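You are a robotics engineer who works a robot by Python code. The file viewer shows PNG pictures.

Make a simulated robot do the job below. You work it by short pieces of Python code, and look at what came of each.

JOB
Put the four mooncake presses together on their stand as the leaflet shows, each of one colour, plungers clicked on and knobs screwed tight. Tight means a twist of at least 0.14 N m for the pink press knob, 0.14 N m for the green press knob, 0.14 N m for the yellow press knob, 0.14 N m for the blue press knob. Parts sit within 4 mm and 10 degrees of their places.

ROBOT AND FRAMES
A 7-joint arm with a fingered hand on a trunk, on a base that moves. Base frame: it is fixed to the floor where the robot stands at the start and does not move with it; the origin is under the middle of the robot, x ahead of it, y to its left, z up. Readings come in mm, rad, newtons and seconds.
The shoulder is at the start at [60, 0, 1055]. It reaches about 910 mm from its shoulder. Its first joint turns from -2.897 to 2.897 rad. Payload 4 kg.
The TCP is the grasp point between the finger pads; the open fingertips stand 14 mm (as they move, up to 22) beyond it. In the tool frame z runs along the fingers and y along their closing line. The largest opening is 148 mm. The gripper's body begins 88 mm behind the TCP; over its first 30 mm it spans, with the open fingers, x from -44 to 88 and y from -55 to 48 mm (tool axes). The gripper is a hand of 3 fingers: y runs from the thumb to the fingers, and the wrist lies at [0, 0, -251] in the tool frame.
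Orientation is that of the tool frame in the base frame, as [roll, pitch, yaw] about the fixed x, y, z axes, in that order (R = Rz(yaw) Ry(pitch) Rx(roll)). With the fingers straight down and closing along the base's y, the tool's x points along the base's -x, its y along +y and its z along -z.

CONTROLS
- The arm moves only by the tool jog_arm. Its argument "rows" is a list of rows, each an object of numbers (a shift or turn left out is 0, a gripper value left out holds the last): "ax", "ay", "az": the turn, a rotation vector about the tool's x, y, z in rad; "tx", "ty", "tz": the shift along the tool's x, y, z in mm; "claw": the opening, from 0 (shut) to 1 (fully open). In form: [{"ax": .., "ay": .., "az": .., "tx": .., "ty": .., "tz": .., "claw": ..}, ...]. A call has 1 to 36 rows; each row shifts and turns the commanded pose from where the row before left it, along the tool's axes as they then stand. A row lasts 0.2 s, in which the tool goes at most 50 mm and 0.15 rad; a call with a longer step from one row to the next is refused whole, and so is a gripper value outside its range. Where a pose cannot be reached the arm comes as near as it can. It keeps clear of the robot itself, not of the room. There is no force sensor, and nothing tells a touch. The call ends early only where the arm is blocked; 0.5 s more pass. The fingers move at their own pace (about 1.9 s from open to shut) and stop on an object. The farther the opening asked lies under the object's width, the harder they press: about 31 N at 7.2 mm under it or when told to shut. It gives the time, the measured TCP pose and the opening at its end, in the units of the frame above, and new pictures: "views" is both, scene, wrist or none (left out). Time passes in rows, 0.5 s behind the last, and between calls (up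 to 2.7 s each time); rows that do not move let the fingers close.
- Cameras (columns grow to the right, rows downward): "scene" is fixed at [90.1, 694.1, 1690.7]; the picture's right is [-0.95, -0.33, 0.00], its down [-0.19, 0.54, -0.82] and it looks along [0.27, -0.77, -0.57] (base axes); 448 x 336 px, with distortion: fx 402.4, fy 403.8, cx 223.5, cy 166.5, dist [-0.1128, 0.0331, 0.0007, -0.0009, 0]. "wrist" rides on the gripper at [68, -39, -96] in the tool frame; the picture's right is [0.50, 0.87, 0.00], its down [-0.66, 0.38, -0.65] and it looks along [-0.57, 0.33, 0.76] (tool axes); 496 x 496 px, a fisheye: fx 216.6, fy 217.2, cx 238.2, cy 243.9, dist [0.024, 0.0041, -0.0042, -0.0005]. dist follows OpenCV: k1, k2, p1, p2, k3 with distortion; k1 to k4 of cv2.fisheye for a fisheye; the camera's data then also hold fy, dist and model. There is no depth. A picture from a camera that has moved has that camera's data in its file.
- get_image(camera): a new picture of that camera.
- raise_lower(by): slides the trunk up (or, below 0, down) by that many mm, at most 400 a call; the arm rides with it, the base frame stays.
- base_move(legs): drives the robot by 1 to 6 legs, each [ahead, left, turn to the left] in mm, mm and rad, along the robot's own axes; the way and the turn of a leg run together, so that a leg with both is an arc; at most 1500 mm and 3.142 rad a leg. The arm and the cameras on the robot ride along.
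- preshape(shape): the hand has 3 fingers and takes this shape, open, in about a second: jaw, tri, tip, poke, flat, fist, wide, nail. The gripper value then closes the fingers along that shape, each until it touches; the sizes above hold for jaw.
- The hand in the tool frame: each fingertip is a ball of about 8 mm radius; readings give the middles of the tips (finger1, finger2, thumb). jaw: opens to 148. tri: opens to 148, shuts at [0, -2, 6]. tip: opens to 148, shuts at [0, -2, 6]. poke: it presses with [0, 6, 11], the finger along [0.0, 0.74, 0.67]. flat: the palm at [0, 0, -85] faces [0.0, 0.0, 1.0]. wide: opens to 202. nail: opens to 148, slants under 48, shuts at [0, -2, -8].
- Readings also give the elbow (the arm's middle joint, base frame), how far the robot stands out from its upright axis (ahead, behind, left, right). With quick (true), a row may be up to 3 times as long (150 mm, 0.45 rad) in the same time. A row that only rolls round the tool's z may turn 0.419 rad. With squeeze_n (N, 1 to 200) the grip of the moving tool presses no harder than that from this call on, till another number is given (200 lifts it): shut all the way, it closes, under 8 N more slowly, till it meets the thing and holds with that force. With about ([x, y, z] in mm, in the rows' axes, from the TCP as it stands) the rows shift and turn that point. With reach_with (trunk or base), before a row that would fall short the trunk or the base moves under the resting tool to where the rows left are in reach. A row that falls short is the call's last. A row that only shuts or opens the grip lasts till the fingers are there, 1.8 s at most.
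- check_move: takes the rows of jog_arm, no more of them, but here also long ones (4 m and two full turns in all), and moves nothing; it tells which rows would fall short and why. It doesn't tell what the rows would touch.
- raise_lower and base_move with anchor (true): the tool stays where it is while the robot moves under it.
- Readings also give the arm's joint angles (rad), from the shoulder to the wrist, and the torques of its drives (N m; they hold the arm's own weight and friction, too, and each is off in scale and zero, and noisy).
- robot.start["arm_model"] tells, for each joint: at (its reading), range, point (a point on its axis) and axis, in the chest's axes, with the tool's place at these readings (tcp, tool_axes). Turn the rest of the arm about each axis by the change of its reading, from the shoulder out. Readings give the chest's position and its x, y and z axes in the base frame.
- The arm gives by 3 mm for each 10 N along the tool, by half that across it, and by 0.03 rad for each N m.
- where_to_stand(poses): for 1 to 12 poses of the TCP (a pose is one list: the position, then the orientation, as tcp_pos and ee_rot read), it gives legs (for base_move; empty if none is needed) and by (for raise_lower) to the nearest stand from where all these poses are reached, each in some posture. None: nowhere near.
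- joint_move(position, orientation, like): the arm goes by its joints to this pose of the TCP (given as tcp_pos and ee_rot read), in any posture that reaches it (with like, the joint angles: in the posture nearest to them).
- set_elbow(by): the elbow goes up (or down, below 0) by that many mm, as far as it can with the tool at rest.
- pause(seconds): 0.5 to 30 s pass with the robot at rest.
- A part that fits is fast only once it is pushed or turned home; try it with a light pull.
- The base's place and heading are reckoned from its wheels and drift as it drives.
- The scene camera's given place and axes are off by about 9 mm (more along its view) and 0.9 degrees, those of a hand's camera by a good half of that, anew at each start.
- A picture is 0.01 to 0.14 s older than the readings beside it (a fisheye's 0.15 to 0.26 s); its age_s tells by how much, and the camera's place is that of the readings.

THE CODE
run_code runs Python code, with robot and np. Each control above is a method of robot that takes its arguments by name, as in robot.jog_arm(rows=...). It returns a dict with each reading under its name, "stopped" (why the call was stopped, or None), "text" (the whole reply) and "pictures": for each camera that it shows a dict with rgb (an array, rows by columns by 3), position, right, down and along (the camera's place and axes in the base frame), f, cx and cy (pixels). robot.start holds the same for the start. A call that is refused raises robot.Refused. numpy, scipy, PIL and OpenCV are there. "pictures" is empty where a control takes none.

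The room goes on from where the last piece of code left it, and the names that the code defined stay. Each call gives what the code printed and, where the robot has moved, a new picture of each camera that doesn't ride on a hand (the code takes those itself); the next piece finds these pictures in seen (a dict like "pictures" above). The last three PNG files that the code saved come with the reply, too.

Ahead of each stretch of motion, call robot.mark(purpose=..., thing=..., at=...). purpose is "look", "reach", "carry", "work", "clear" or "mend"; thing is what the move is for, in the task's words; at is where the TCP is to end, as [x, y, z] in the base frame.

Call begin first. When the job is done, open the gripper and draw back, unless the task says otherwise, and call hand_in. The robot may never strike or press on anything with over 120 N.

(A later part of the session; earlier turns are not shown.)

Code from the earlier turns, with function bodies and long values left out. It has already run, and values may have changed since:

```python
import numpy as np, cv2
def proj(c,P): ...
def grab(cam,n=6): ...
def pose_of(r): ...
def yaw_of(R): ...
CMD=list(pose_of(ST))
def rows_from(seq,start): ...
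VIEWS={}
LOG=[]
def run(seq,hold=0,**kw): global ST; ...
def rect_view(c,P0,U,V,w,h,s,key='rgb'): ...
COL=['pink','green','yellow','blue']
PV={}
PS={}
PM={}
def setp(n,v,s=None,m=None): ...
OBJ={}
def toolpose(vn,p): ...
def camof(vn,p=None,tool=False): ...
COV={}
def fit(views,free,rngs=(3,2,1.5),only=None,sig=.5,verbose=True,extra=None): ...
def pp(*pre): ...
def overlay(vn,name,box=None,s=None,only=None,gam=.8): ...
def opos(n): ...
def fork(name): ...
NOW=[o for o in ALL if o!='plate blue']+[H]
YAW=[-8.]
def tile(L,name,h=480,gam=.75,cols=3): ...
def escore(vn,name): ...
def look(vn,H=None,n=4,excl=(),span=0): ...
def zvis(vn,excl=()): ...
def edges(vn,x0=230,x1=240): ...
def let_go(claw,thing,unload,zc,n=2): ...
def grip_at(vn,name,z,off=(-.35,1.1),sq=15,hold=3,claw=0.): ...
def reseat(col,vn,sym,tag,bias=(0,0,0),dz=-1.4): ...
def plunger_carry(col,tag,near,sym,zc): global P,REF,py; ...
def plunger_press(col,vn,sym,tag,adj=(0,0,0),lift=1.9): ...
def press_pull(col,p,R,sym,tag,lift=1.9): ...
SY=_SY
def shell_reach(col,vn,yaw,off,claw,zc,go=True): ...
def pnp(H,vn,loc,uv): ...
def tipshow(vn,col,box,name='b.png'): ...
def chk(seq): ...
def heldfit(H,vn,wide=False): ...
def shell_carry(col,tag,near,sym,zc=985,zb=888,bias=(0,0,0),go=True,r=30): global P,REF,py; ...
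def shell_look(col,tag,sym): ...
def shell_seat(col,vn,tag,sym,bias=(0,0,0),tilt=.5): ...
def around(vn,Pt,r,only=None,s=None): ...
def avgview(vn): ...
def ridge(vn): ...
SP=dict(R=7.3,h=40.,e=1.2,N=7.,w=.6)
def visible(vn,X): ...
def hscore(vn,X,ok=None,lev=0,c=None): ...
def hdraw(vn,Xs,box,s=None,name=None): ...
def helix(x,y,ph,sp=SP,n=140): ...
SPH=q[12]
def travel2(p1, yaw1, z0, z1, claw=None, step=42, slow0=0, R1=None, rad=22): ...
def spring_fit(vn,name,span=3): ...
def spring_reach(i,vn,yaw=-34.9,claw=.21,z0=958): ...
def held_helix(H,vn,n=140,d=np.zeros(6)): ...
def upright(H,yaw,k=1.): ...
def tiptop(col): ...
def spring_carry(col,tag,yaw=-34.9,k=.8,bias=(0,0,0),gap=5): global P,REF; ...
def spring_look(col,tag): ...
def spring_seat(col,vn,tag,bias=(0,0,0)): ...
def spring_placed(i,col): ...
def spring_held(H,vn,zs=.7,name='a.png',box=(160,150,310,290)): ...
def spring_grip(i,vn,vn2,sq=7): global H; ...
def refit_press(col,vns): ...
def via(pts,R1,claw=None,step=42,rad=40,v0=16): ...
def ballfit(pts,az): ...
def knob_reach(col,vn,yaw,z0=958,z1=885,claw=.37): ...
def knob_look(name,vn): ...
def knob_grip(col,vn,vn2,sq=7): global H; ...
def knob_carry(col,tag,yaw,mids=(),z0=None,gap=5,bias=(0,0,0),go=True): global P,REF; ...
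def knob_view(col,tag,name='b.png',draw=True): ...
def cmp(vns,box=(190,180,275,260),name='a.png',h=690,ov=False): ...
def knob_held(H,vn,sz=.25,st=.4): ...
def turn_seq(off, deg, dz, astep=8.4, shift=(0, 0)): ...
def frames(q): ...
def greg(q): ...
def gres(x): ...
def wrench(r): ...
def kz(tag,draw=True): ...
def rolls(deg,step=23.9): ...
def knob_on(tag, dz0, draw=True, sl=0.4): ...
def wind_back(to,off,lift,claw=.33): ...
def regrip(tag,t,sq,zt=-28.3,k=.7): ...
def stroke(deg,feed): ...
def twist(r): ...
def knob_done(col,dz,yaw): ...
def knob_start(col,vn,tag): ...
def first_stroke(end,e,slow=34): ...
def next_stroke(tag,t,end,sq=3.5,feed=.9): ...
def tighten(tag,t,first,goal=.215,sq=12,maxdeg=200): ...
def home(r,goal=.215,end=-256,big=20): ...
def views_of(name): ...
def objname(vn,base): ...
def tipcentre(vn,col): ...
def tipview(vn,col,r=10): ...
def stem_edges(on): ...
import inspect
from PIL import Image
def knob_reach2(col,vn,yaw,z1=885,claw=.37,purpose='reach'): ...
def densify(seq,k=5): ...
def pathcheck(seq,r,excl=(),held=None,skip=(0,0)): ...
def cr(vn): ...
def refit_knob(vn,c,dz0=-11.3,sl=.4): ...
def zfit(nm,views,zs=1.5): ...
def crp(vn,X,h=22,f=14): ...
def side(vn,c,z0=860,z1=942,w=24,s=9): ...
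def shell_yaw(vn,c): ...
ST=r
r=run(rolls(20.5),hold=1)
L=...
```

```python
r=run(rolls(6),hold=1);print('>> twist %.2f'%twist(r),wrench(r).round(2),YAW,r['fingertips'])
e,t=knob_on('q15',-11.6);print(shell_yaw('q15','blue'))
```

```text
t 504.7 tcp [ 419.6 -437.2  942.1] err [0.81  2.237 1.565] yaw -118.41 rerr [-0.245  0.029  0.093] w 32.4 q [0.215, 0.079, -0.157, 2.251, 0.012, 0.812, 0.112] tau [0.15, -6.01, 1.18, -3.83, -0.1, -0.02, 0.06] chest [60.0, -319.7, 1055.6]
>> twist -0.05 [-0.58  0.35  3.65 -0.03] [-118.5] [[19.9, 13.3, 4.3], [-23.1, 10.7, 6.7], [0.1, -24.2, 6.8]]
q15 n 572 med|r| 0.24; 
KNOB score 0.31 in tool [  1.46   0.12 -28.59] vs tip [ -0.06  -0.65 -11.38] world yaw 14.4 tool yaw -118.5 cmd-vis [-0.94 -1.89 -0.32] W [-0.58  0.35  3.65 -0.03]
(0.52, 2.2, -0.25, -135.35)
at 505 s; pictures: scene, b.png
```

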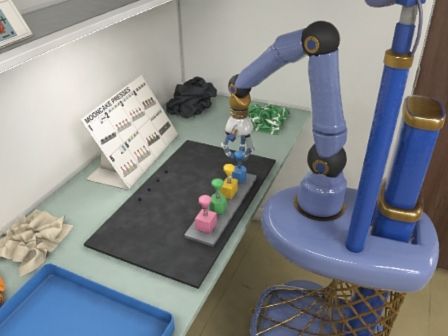

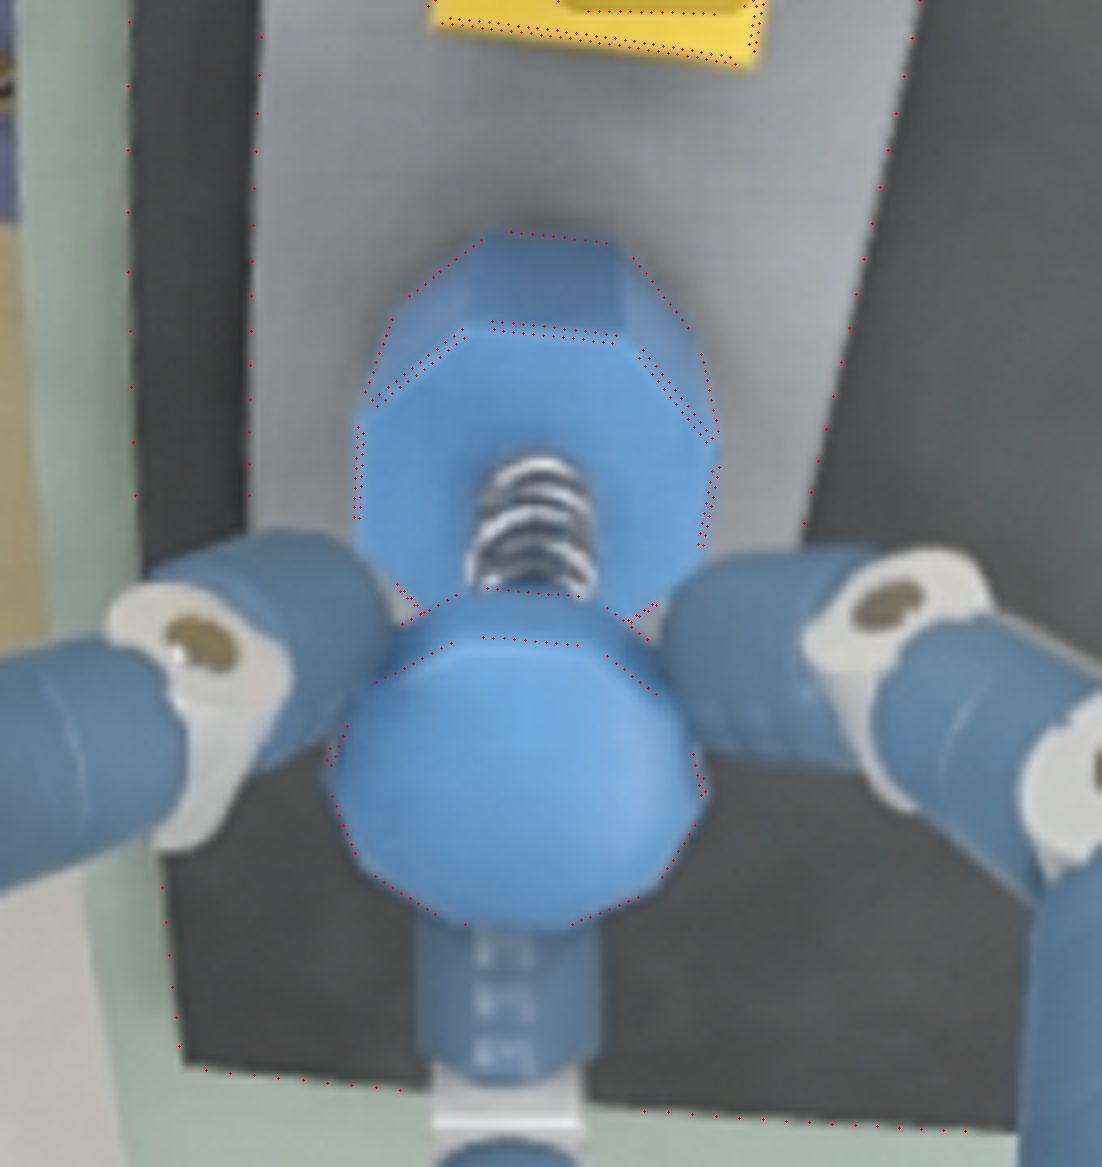

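```python
robot.mark(purpose='clear',thing='blue knob',at=list(CMD[0]+[0,0,50]))
r=run([(CMD[0],CMD[1],.4)],hold=2)
e,t=knob_on('q16',-11.6);print(shell_yaw('q16','blue'))
```

```text
t 506.7 tcp [ 419.8 -438.2  939.6] err [ 1.01   1.237 -0.935] yaw -118.46 rerr [-0.144 -0.026  0.036] w 58.8 q [0.215, 0.08, -0.157, 2.253, 0.014, 0.808, 0.11] tau [0.05, -7.0, 1.2, -4.53, -0.1, 0.13, 0.09] chest [60.2, -319.8, 1055.6]
q16 n 610 med|r| 0.22; 
KNOB score 0.37 in tool [  0.71   0.29 -27.68] vs tip [  0.36  -0.31 -11.49] world yaw 19.7 tool yaw -118.5 cmd-vis [-0.86 -1.62  0.69] W [-0.05  0.08  0.16 -0.01]
(0.5, 4.4, -0.0, -135.1)
at 507 s; pictures: scene, b.png
```

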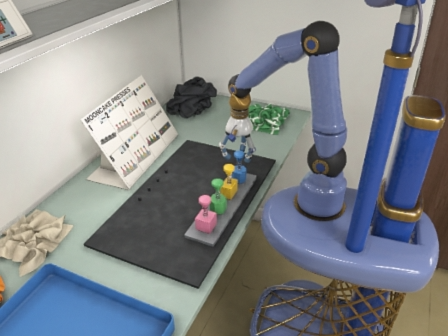

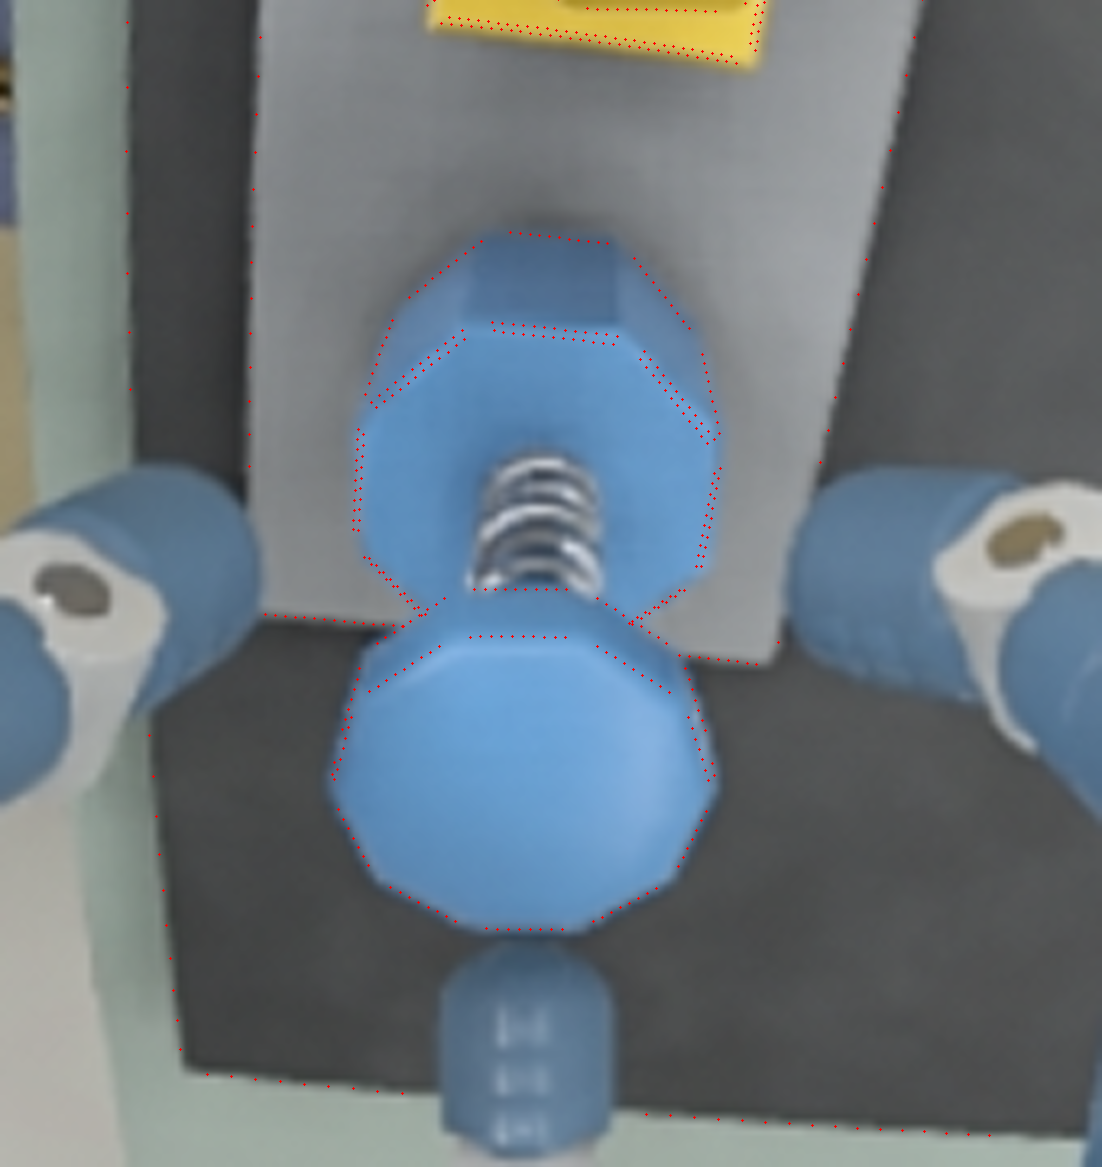

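```python
knob_done('blue',-11.6,19.7);fork('shell blue');setp('shell blue.yaw',4.4,2)
stem_edges(True)
keep=dict(PV);keepS=dict(PS);keepM=dict(PM)
def jfit(nm,views,free_r=True,z0=None):
    for k,s in (('.x',1),('.y',1),('.z',3),('.yaw',10)): setp(nm+k,PV[nm+k],s)
    if z0: setp(nm+'.z',z0,3)
    fr=[nm+'.']+[v+'.' for v in views]
    if free_r: setp('kn_r',PV['kn_r'],.5);fr+=['kn_r']
    objs=set(o for v in views for o in VIEWS[v]['objs'] if not OBJ[o]['tool'] and (o==nm or not o.startswith('knob')) and not o.startswith('spring'))
    fit(views,fr,rngs=(2,1.5,1.2,1.2),only=list(objs),verbose=False)
    c=nm.split()[1];print(nm,views,'x %.2f dy %.2f z %.2f yaw %.1f r %.2f'%(PV[nm+'.x'],PV[nm+'.y']-(1.5-COL.index(c))*PV['st_sp'],PV[nm+'.z'],PV[nm+'.yaw'],PV['kn_r']),'sd z %.2f'%COV.get(nm+'.z',0))
    PV.update(keep);PS.update(keepS);PM.update(keepM)
for fr_ in (False,True):
    for z0 in (104.5,105.4):
        jfit('knob yellow',['r2','q3','q4b','q8','q10','q12','q13','q16'],fr_,z0)
        jfit('knob green',['m3','m6','m7','m8','m9','m10','m11','o9','o10','o11'],fr_,z0)
```

```text
knob yellow ['r2', 'q3', 'q4b', 'q8', 'q10', 'q12', 'q13', 'q16'] x 0.19 dy 0.07 z 104.92 yaw -82.6 r 18.01 sd z 0.10
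knob green ['m3', 'm6', 'm7', 'm8', 'm9', 'm10', 'm11', 'o9', 'o10', 'o11'] x 0.18 dy 0.51 z 105.32 yaw -42.1 r 18.01 sd z 0.08
knob yellow ['r2', 'q3', 'q4b', 'q8', 'q10', 'q12', 'q13', 'q16'] x 0.20 dy 0.07 z 104.91 yaw -82.6 r 18.01 sd z 0.10
knob green ['m3', 'm6', 'm7', 'm8', 'm9', 'm10', 'm11', 'o9', 'o10', 'o11'] x 0.18 dy 0.51 z 105.30 yaw -42.1 r 18.01 sd z 0.08
knob yellow ['r2', 'q3', 'q4b', 'q8', 'q10', 'q12', 'q13', 'q16'] x 0.18 dy 0.07 z 104.58 yaw -82.6 r 18.10 sd z 0.13
knob green ['m3', 'm6', 'm7', 'm8', 'm9', 'm10', 'm11', 'o9', 'o10', 'o11'] x 0.20 dy 0.52 z 105.25 yaw -42.1 r 18.04 sd z 0.10
knob yellow ['r2', 'q3', 'q4b', 'q8', 'q10', 'q12', 'q13', 'q16'] x 0.18 dy 0.07 z 104.60 yaw -82.6 r 18.10 sd z 0.13
knob green ['m3', 'm6', 'm7', 'm8', 'm9', 'm10', 'm11', 'o9', 'o10', 'o11'] x 0.19 dy 0.52 z 105.27 yaw -42.1 r 18.03 sd z 0.10
at 507 s; pictures: none, as the robot has not moved
```

```python
for r in LOG:
    p,R=pose_of(r)
    if 262<r['t']<286 and abs(p[0]-430)<25: print('%.1f y%.0f z%.1f yaw %.1f w %.1f'%(r['t'],p[1],p[2],yaw_of(R),r['grip_width']),wrench(r).round(2))
for a,b in ((325,333),(387,398),(453,459)):
  for r in LOG:
    p,R=pose_of(r)
    if a<r['t']<b: print('%.1f y%.0f z%.1f yaw %.1f w %.1f'%(r['t'],p[1],p[2],yaw_of(R),r['grip_width']),wrench(r).round(2))
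stem_edges(False)
for vn in ('n4','n5','n6','n7'):
    tp,TR=toolpose(vn,PV);print(vn,(tp-tiptop('green')).round(2),'cmd',(VIEWS[vn]['cmd'][0]-tiptop('green')).round(2));refit_knob(vn,'green',-7.5)
refit_knob('m4b','pink',-7.5);refit_knob('o4b','yellow',-7.5);refit_knob('q4b','blue',-7.5)
```

```text
266.5 y-258 z956.8 yaw 61.8 w 35.1 [-0.01 -0.18 -0.45 -0.  ]
267.8 y-257 z950.6 yaw 61.8 w 35.1 [ 0.25 -0.13 -0.47 -0.03]
268.6 y-257 z946.1 yaw 61.8 w 35.1 [-0.03  0.18  0.33  0.  ]
269.4 y-258 z945.6 yaw 61.8 w 36.1 [-0.55 -0.54  2.45 -0.02]
272.7 y-257 z946.1 yaw -47.8 w 35.5 [-0.25 -0.95  3.38  0.01]
275.8 y-260 z944.4 yaw -155.9 w 35.8 [-1.24 -0.09  6.82  0.04]
278.7 y-259 z945.6 yaw 104.0 w 36.0 [-0.62  0.89  3.88  0.02]
283.5 y-258 z941.5 yaw 72.0 w 50.1 [-0.14  0.19  0.66  0.04]
285.0 y-259 z944.9 yaw 71.9 w 34.3 [0.09 0.25 0.07 0.02]
326.0 y-168 z957.5 yaw 69.9 w 33.4 [-0.09  0.2   0.35 -0.01]
327.1 y-168 z950.6 yaw 69.9 w 33.4 [-0.06 -0.02 -0.18  0.01]
328.0 y-169 z945.5 yaw 69.8 w 33.4 [0.34 0.16 3.99 0.02]
332.0 y-168 z943.9 yaw 107.9 w 33.7 [-1.1   0.7   4.08  0.03]
387.6 y-347 z957.4 yaw 52.0 w 34.5 [ 0.08 -0.05  0.45  0.02]
388.7 y-348 z948.7 yaw 51.8 w 34.5 [-0.08  0.18 -1.06  0.03]
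389.6 y-347 z945.5 yaw 52.1 w 34.5 [-0.58  0.03  3.05  0.  ]
397.2 y-346 z945.2 yaw 109.9 w 34.5 [-0.68  0.29  0.94  0.04]
453.1 y-440 z957.7 yaw 25.1 w 31.9 [ 0.25  0.02 -0.45  0.04]
454.2 y-438 z951.8 yaw 25.1 w 31.3 [ 0.06 -0.2  -0.39 -0.01]
455.2 y-438 z948.5 yaw 25.2 w 32.3 [-0.35 -0.88  5.03 -0.02]
458.8 y-438 z947.2 yaw 92.3 w 32.3 [-0.05 -0.62  3.44  0.04]
n4 [-0.6   2.47 26.33] cmd [ 0.63  2.19 27.54]
n4 green score 0.55 e [-0.06  0.25 -3.38] knob yaw 26.0 tool yaw 61.8 w 26
n5 [ 0.14  1.82 22.42] cmd [ 0.99  1.78 21.96]
n5 green score 0.41 e [ 0.25  0.05 -6.99] knob yaw 34.3 tool yaw 61.8 w 25
n6 [ 1.65  1.09 21.2 ] cmd [ 2.84 -0.55 20.96]
n6 green score 0.33 e [ 0.43  0.93 -8.27] knob yaw 31.2 tool yaw -47.4 w 25
n7 [-0.94 -1.19 20.81] cmd [ 0.4  -2.06 20.26]
n7 green score 0.37 e [-0.07 -0.   -7.95] knob yaw 33.6 tool yaw -155.3 w 25
m4b pink score 0.27 e [ 0.47  0.33 -7.26] knob yaw 10.9 tool yaw 69.9 w 24
o4b yellow score 0.23 e [ 0.43  0.12 -6.75] knob yaw 16.7 tool yaw 52.0 w 24
q4b blue score 0.43 e [ 0.47  0.58 -6.89] knob yaw 26.6 tool yaw 25.2 w 23
at 507 s; pictures: none, as the robot has not moved
```

```python
for r in LOG:
    p,R=pose_of(r)
    if 60<r['t']<175 and abs(p[0]-430)<25 and r['shape']!='nail': print('%.1f y%.0f z%.1f yaw %.1f w %.1f'%(r['t'],p[1],p[2],yaw_of(R),r['grip_width']),r['shape'],wrench(r).round(1))
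```

```text
90.8 y-438 z898.3 yaw -163.8 w 6.3 jaw [ 0.1  0.2 -0.8  0. ]
92.3 y-437 z887.4 yaw -163.7 w 6.5 jaw [-0.8 -0.3  5.  -0. ]
93.2 y-437 z887.2 yaw -163.7 w 6.8 jaw [-0.7  0.3 12.6  0. ]
94.1 y-437 z887.0 yaw -163.7 w 7.3 jaw [-0.9  0.8 18.9  0. ]
95.4 y-438 z889.6 yaw -163.8 w 6.7 jaw [-0.1  0.  -0.1 -0. ]
97.1 y-437 z887.6 yaw -163.7 w 7.5 jaw [-0.3  2.5 33.9  0. ]
98.8 y-436 z888.0 yaw -163.8 w 31.8 jaw [ 0.   0.2 -0.6  0. ]
107.7 y-349 z898.1 yaw -57.7 w 6.3 jaw [ 0.2  0.2 -0.9  0. ]
109.1 y-352 z889.6 yaw -56.4 w 6.0 jaw [0.2 1.2 0.  0. ]
110.2 y-352 z886.2 yaw -56.5 w 7.7 jaw [-1.   0.7 19.  -0. ]
111.5 y-352 z892.5 yaw -56.5 w 7.1 jaw [-0.2 -0.   0.8 -0. ]
112.8 y-351 z887.8 yaw -56.4 w 7.1 jaw [0.  0.4 1.8 0. ]
114.5 y-351 z888.1 yaw -56.4 w 30.3 jaw [ 0.1 -0.2  1.3 -0. ]
122.8 y-260 z898.4 yaw -50.2 w 7.6 jaw [ 0.1  0.  -1.9 -0. ]
124.2 y-259 z889.4 yaw -49.3 w 7.6 jaw [ 0.7 -0.2  1.3 -0. ]
125.5 y-258 z887.3 yaw -49.3 w 8.2 jaw [-0.7  0.1 18.5  0. ]
126.8 y-258 z889.8 yaw -49.3 w 8.1 jaw [-0.   0.1 -0.1  0. ]
128.1 y-259 z886.9 yaw -49.3 w 8.1 jaw [-1.3  0.6  1.1  0. ]
129.4 y-259 z887.1 yaw -49.3 w 30.6 jaw [ 0.3  0.2 -0.4  0. ]
137.3 y-170 z899.2 yaw -64.7 w 5.5 jaw [ 0.1  0.2 -0.5  0. ]
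138.6 y-170 z889.2 yaw -66.4 w 5.5 jaw [-0.4 -0.2  0.6 -0. ]
139.9 y-169 z887.6 yaw -66.4 w 6.3 jaw [ 1.8  0.3 15.9  0. ]
141.2 y-170 z890.2 yaw -66.4 w 5.7 jaw [-0.1 -0.  -0.3 -0. ]
142.5 y-170 z887.3 yaw -63.8 w 5.7 jaw [-0.1  0.1  0.   0. ]
144.1 y-170 z887.3 yaw -63.8 w 28.7 jaw [ 0. -0. -0.  0.]
146.6 y-57 z840.5 yaw -42.5 w 80.7 jaw [-0.1  0.  -0.3  0. ]
148.9 y-56 z842.6 yaw -42.5 w 54.7 jaw [ 0.   0.1 -0.4  0. ]
151.6 y-174 z925.6 yaw -50.1 w 49.8 jaw [-0.1  0.1 -0.9  0. ]
152.9 y-172 z920.9 yaw -40.6 w 49.9 jaw [ 0.3  0.1 -1.7  0. ]
154.2 y-171 z906.3 yaw -40.6 w 50.7 jaw [-0.1  0.1 -0.7  0. ]
155.5 y-172 z897.1 yaw -40.6 w 50.4 jaw [-0.2 -0.1  0.6 -0. ]
156.5 y-171 z880.1 yaw -40.1 w 50.4 jaw [ 0.7 -0.2 -0.3  0. ]
158.0 y-171 z861.4 yaw -40.1 w 50.5 jaw [0.2 0.1 1.5 0. ]
158.7 y-171 z860.8 yaw -40.0 w 50.9 jaw [-0.4  1.4  7.4 -0. ]
160.2 y-172 z858.4 yaw -40.0 w 67.2 jaw [ 0.1 -0.  -0.8  0. ]
170.2 y-358 z920.3 yaw -3.5 w 41.6 jaw [ 0.1  0.2 -1.2  0. ]
171.5 y-358 z902.7 yaw -3.5 w 42.1 jaw [ 0.3  0.4 -1.2  0. ]
172.5 y-358 z892.0 yaw -2.8 w 41.4 jaw [-0.6 -0.1 -0.8  0. ]
174.4 y-359 z858.2 yaw -3.2 w 41.8 jaw [-2.5 -1.2  4.4 -0.1]
at 507 s; pictures: none, as the robot has not moved
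```

```python
p0=CMD[0].copy();R=CMD[1];K=opos('knob yellow');K=np.array([K[0]-.9,K[1]-1.5,0.]);top=opos('knob yellow')[2]+PV['kn_h'];print(p0,K,top)
d=K-p0;d[2]=0
way=[(0,949,None),(0,963,None),(.03,975,None),(.17,981,0.),(.42,982,0.),(.68,980,0.),(.88,975,0.),(.98,968,0.),(1,961,0.)]
seq=[(np.array([*(p0+d*u)[:2],z]),R,c) for u,z,c in way]
pathcheck(seq[:6],37.6);pathcheck(seq,12)
print(robot.check_move(rows=rows_from(seq,CMD))['text'])
robot.mark(purpose='mend',thing='yellow plunger',at=[K[0],K[1],955.])
r=run(seq,hold=2,squeeze_n=25);print(wrench(r).round(2),r['fingertips'])
look('s1',n=4);overlay('s1','b.png',(130,40,360,330));tp,TR=toolpose('s1',PV);print(tp-opos('knob yellow'),tp-CMD[0])
```

```text
[ 418.79  -439.437  940.535] [ 426.282 -350.44     0.   ] 935.4868765034573
min clearance (11.3, 'knob blue', 0) of 30
min clearance (-9.8, 'knob blue', 0) of 45
every row is in reach
fingertips at the last pose, as now bent (base frame): [[459.0, -330.0, 956.0], [427.0, -387.0, 955.0], [393.0, -331.0, 956.0]]
t 509.4 tcp [ 427.  -349.5  961. ] err [0.718 0.94  0.   ] yaw -118.46 rerr [-0.144 -0.026  0.036] w 4.5 q [0.073, 0.003, -0.014, 2.264, -0.003, 0.874, 0.407] tau [-0.01, -6.31, 1.27, -4.68, -0.08, 0.13, 0.08] chest [60.2, -319.8, 1055.6]
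[-0.01 -0.02  0.   -0.02] [[10.5, 6.2, 6.4], [-11.3, 7.2, 6.0], [0.2, -8.1, 6.5]]
s1 n 679 med|r| 0.32; 
[-0.118 -0.299 48.989] [ 0.782  1.201 -0.353]
at 509 s; pictures: scene, b.png
```

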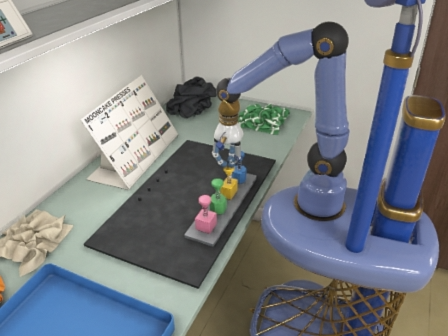

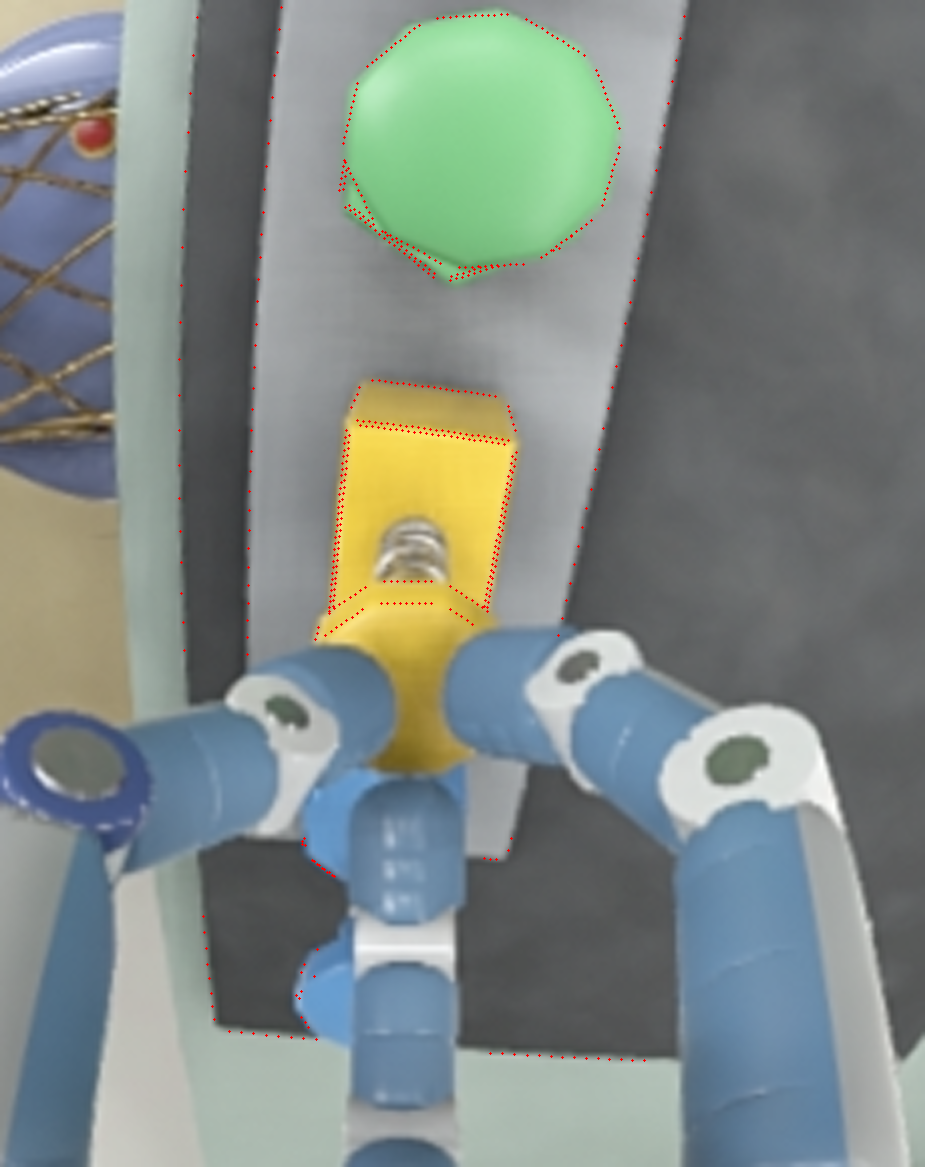

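```python
p=CMD[0].copy();R=CMD[1]
r=run([(p-[0,0,u],R,None) for u in (4,7.5,10.5)]);W=wrench(r);print(W.round(1),r['fingertips'])
for k in range(3):
    if W[2]>18.5: break
    dz=min(4.5,max(1.5,(21-W[2])*.36));p=CMD[0].copy()
    r=run([(p-[0,0,dz*u],R,None) for u in (.6,1)]);W=wrench(r);print(W.round(1),r['fingertips'])
look('s2',n=3);overlay('s2','b.png',(130,40,360,330))
```

```text
t 510.5 tcp [ 426.  -348.5  959.2] err [-0.282  1.94   8.7  ] yaw -118.46 rerr [ 0.053 -0.263  0.035] w 0.1 q [0.073, 0.007, -0.014, 2.272, 0.0, 0.86, 0.405] tau [0.44, 0.02, 0.81, 1.13, -0.53, 0.05, 0.1] chest [59.1, -318.4, 1055.4]
[-0.2  2.1 21.  -0. ] [[5.3, 4.7, 4.6], [-6.5, 4.2, 5.0], [0.1, -2.2, 5.2]]
s2 n 677 med|r| 0.31;
at 510 s; pictures: scene, b.png
```

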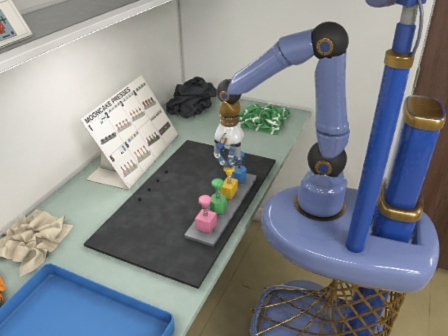

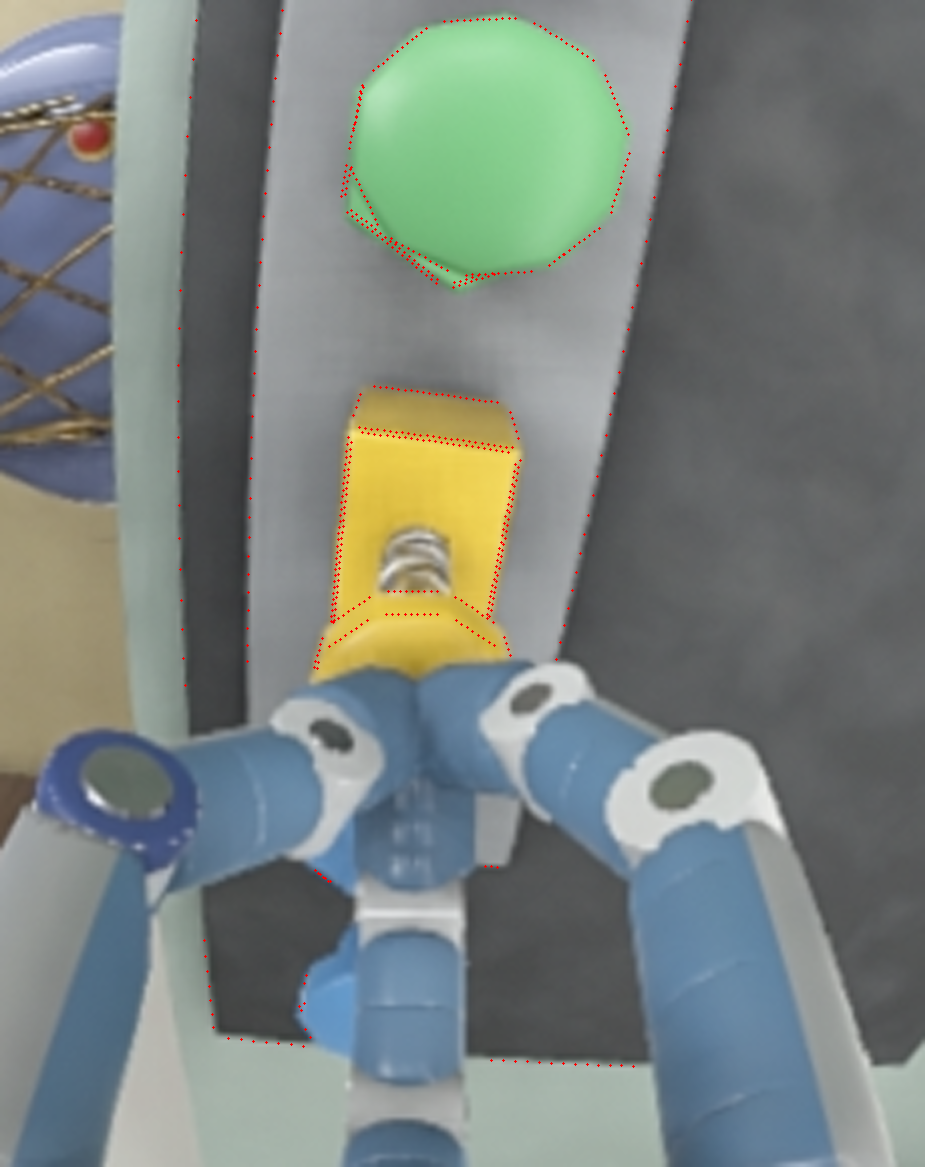

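```python
p=CMD[0].copy();R=CMD[1];goal=np.array([490.,-305.,1075.])
seq=[(p+[0,0,9],R,None),(p+[0,0,24],R,None),(p+[0,0,46],R,.8),(p+[8,6,72],R,None),(p+[26,19,97],R,None),(p+[47,34,115],R,None),(p+[59,42,122],R,None),(goal,R,None)]
pathcheck(seq[2:],67,skip=(1,0));print(robot.check_move(rows=rows_from(seq,CMD))['text'])
robot.mark(purpose='clear',thing='mooncake presses',at=list(goal))
r=run(seq,hold=3)
look('s3',n=6);pp('s3.')
im=VIEWS['s3']['rgb'];Image.fromarray(np.clip(im,0,255).astype(np.uint8)).resize((1240,1240),Image.LANCZOS).save('w.png')
overlay('s3','b.png',(90,30,330,330))
S=grab('scene',8)['rgb'];Image.fromarray(np.clip(S,0,255).astype(np.uint8)).resize((1344,1008),Image.LANCZOS).save('s.png')
```

```text
min clearance (45.8, 'knob blue', 5) of 30
every row is in reach
fingertips at the last pose, as now bent (base frame): [[497.0, -302.0, 1071.0], [492.0, -311.0, 1071.0], [487.0, -302.0, 1071.0]]
t 512.8 tcp [ 490.1 -304.  1076.4] err [0.1 1.  1.4] yaw -118.46 rerr [ 0.03  -0.185  0.036] w 115.1 q [0.007, 0.045, 0.058, 1.834, -0.003, 1.26, 0.546] tau [0.18, -7.96, 1.26, -5.42, -0.08, 0.06, 0.06] chest [59.4, -321.1, 1054.4]
s3 n 855 med|r| 0.25; 
s3.dx=-0.15(0.21) s3.ax=-0.13(0.04) s3.dy=0.57(0.20) s3.ay=-0.08(0.05) s3.dz=-0.26(0.16) s3.az=0.12(0.04)
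at 513 s; pictures: scene, w.png, b.png, s.png
```

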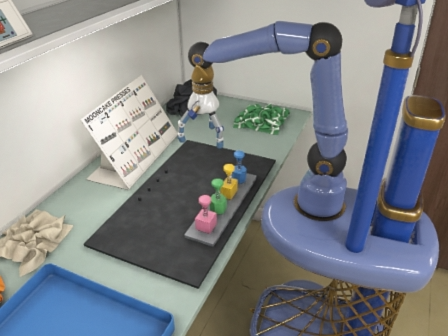

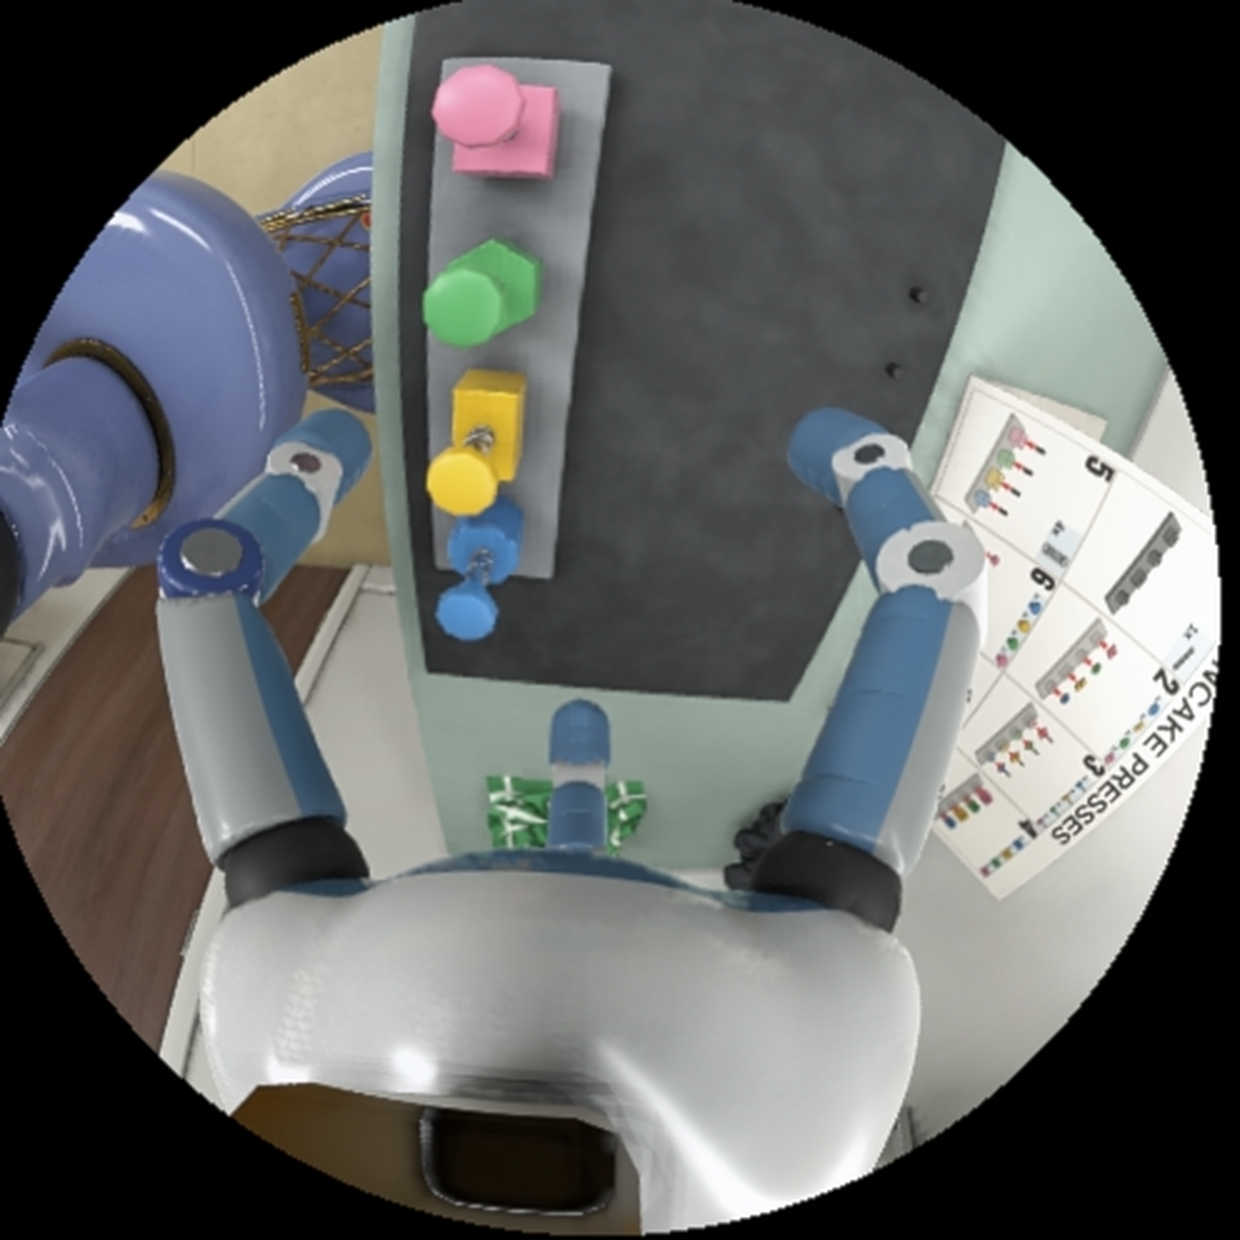

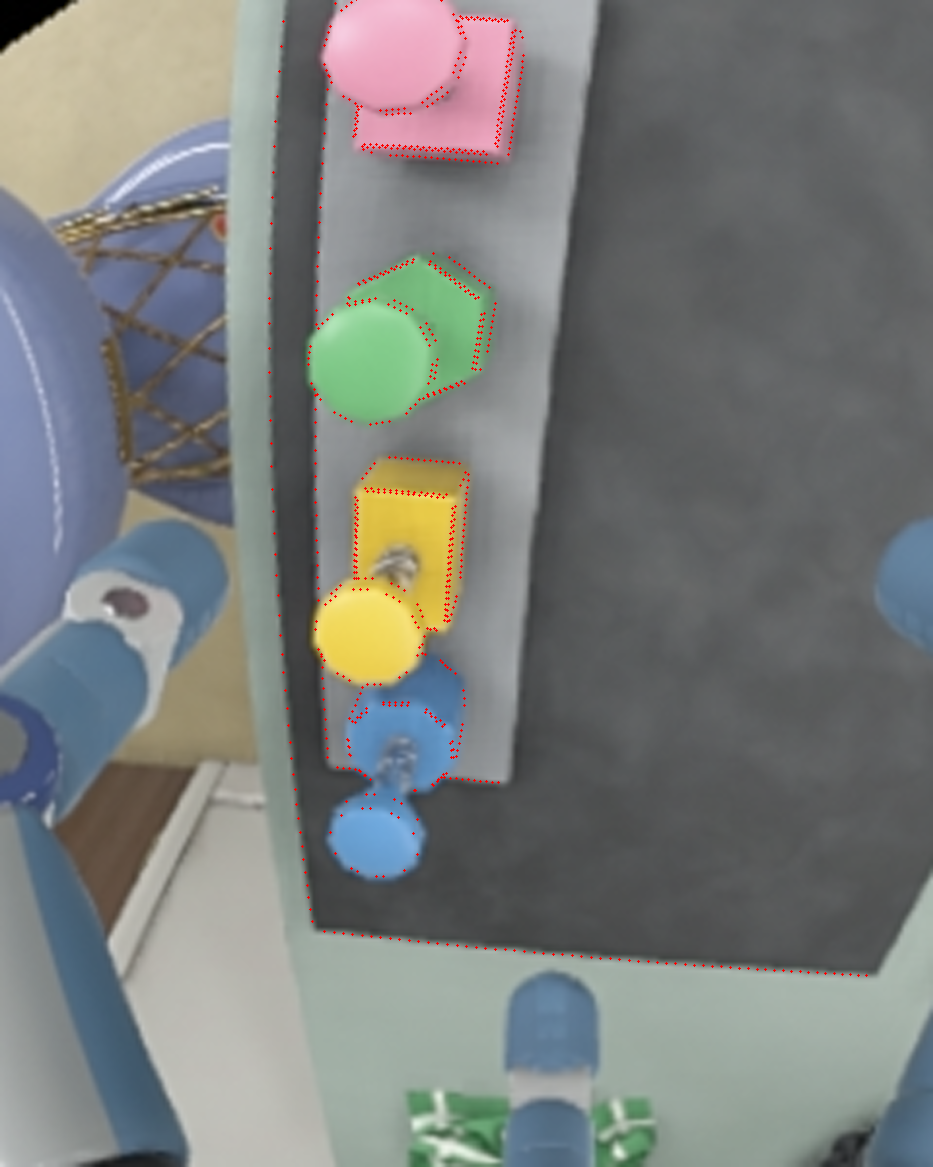

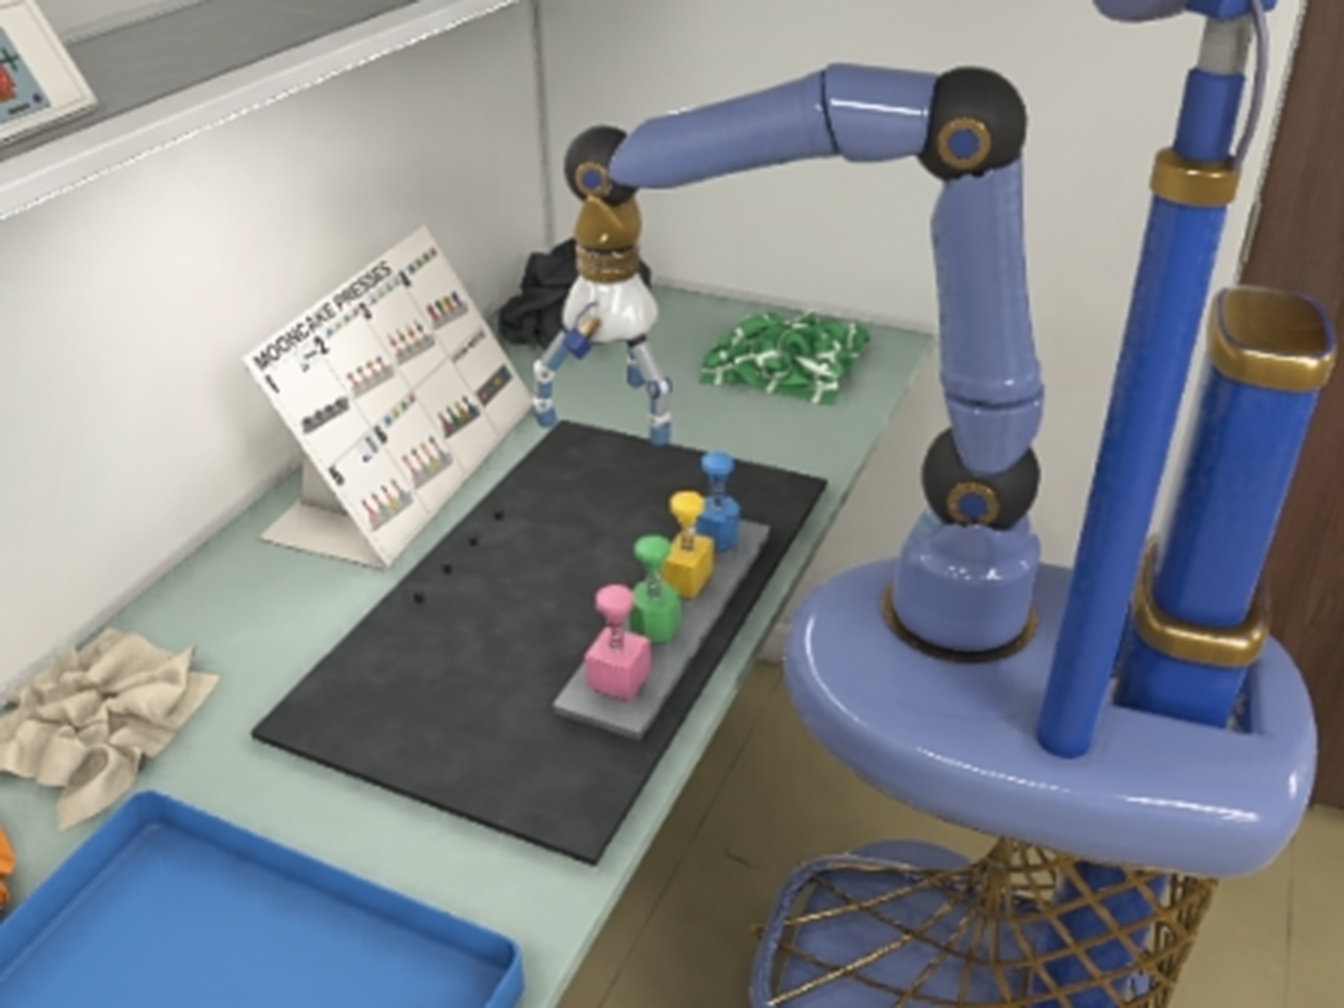

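```python
for c in COL: print(c,'shell (score,yaw,x,y)',shell_yaw('s3',c),'post y %.1f'%((1.5-COL.index(c))*PV['st_sp']))
stem_edges(True)
for c in ('green','pink'):
    y=shell_yaw('s3',c)[1];fork('shell '+c);setp('shell %s.yaw'%c,y,2);fork('knob '+c)
for vn in ('s1','s2','s3','r2'): VIEWS[vn]['objs']=[o for o in NOW if not(vn=='r2' and o=='knob blue')]
for c in COL:
    nm='knob '+c;best=[]
    for y in (0,9,18,27):
        setp(nm+'.yaw',y,10);setp(nm+'.x',0,.7);setp(nm+'.y',(1.5-COL.index(c))*PV['st_sp'],.7);setp(nm+'.z',104.9,2)
        fit(['s3'],[nm+'.'],rngs=(2,1.5,1.2),only=[nm],verbose=False);best.append((escore('s3',nm),{k:PV[k] for k in PV if k.startswith(nm+'.')}))
    best.sort(key=lambda b:b[0]);PV.update(best[0][1])
fit(['s1','s3','r2'],['s1.','s3.','r2.']+['knob %s.'%c for c in COL],rngs=(2,1.5,1.2),verbose=False)
for c in COL:
    nm='knob '+c;print(nm,'x %.2f dy %.2f z %.2f (sd %.2f) world yaw %.1f'%(PV[nm+'.x'],PV[nm+'.y']-(1.5-COL.index(c))*PV['st_sp'],PV[nm+'.z'],COV.get(nm+'.z',0),(PV[nm+'.yaw']+SY)%36))
S=grab('scene',16)['rgb'];Image.fromarray(np.clip(S,0,255).astype(np.uint8)[70:195,75:185]).resize((1100,1250),Image.LANCZOS).save('s.png')
print([k for k in VIEWS][:14]);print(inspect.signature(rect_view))
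```

```text
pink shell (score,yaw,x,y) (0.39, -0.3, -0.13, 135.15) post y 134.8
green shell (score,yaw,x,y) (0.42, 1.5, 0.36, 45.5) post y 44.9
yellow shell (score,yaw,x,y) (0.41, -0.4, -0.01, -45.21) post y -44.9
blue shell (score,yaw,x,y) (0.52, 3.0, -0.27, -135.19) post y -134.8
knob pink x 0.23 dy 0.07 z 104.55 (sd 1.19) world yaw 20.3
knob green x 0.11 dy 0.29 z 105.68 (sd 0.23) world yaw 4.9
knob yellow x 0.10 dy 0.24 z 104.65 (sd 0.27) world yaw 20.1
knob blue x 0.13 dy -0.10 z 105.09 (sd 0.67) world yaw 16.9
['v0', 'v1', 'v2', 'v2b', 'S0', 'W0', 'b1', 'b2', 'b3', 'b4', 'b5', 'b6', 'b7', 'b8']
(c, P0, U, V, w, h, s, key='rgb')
at 513 s; pictures: s.png
```

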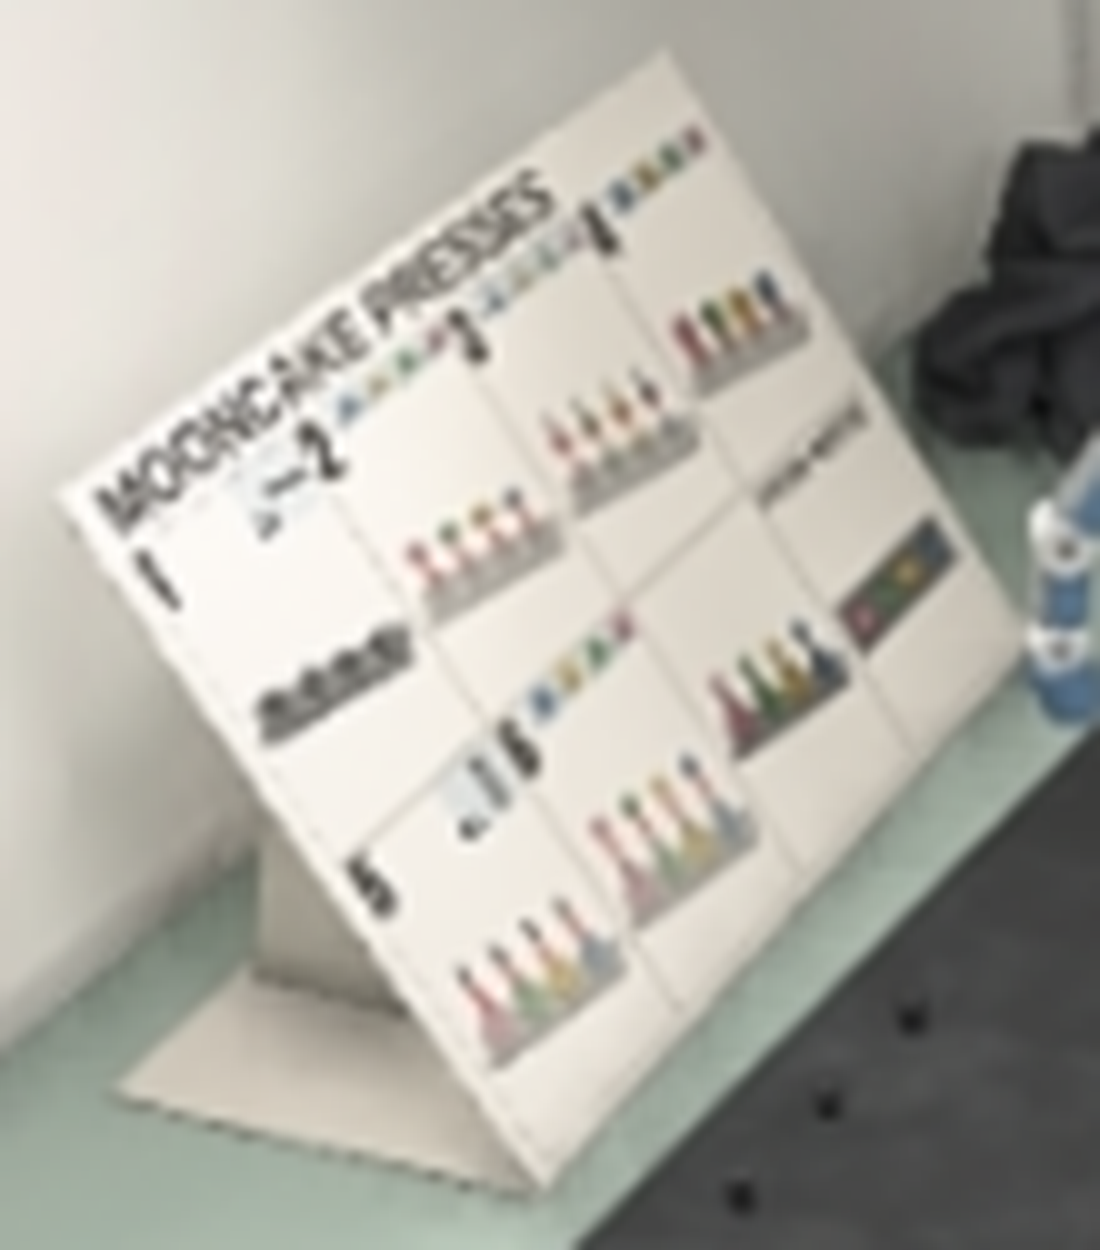

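```python
def kyaw(vn,nm):
    k0={k:(PV[k],PM[k],PS.get(k)) for k in PV if k.startswith(nm+'.')};best=[]
    for y in (0,6,12,18,24,30):
        for k,(v,m,s) in k0.items(): PV[k]=v
        setp(nm+'.yaw',y,10)
        for k,s in (('.x',.6),('.y',.6),('.z',1)): setp(nm+k,k0[nm+k][0],s)
        fit([vn],[nm+'.'],rngs=(2,1.5,1.2),only=[nm],verbose=False);best.append((round(escore(vn,nm),3),round(float((PV[nm+'.yaw']+SY)%36),1)))
    for k,(v,m,s) in k0.items():
        PV[k]=v;PM[k]=m
        if s is not None: PS[k]=s
    best.sort();return best
def nameof(vn,base): return [o for o in VIEWS[vn]['objs'] if o.split('#')[0]==base][0]
for vn in ('m3','m9','o10','o11','r1','r2','s1','s2','s3'):
    print(vn,kyaw(vn,nameof(vn,'knob green')))
def topdown(vn,c,z,w=26,s=9):
    A=tiptop(c);X,Y=np.meshgrid(np.arange(-w,w,1/s),np.arange(w,-w,-1/s));Pt=np.stack([A[0]+X,A[1]+Y,np.full_like(X,z)],-1).reshape(-1,3)
    uv=proj(camof(vn),Pt).reshape(*X.shape,2).astype(np.float32);im=cv2.remap(np.clip(VIEWS[vn]['rgb'],0,255).astype(np.float32),uv[...,0],uv[...,1],cv2.INTER_CUBIC)
    im=np.ascontiguousarray(np.clip(im,0,255).astype(np.uint8));cv2.putText(im,vn,(5,22),0,.8,(255,255,255),2);return im
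tile([topdown(vn,'green',936) for vn in ('m9','o11','r1','r2','s1','s3')],'c.png',h=560,gam=1)
```

```text
m3 [(0.443, 25.1), (0.449, 25.0), (0.456, 25.4), (0.633, 35.5), (0.643, 7.2), (0.65, 16.8)]
m9 [(0.377, 24.7), (0.378, 24.7), (0.385, 24.8), (0.459, 22.1), (0.59, 31.6), (0.684, 6.1)]
o10 [(0.457, 24.8), (0.46, 25.1), (0.467, 24.7), (0.502, 22.0), (0.537, 28.7), (0.675, 6.6)]
o11 [(0.483, 25.1), (0.486, 24.8), (0.49, 24.6), (0.51, 22.4), (0.547, 28.9), (0.682, 5.1)]
r1 [(0.422, 31.8), (0.424, 32.3), (0.426, 32.2), (0.478, 34.5), (0.63, 24.1), (0.689, 12.7)]
r2 [(0.484, 32.1), (0.485, 31.8), (0.488, 31.7), (0.669, 4.2), (0.688, 20.1), (0.701, 12.2)]
s1 [(0.243, 32.7), (0.245, 32.5), (0.252, 32.8), (0.279, 34.0), (0.576, 21.9), (0.58, 10.7)]
s2 [(0.31, 32.4), (0.316, 32.8), (0.329, 32.8), (0.48, 1.0), (0.622, 11.5), (0.622, 21.3)]
s3 [(0.568, 10.4), (0.574, 22.2), (0.627, 2.8), (0.639, 29.9), (0.664, 34.6), (0.672, 32.5)]
at 513 s; pictures: c.png
```

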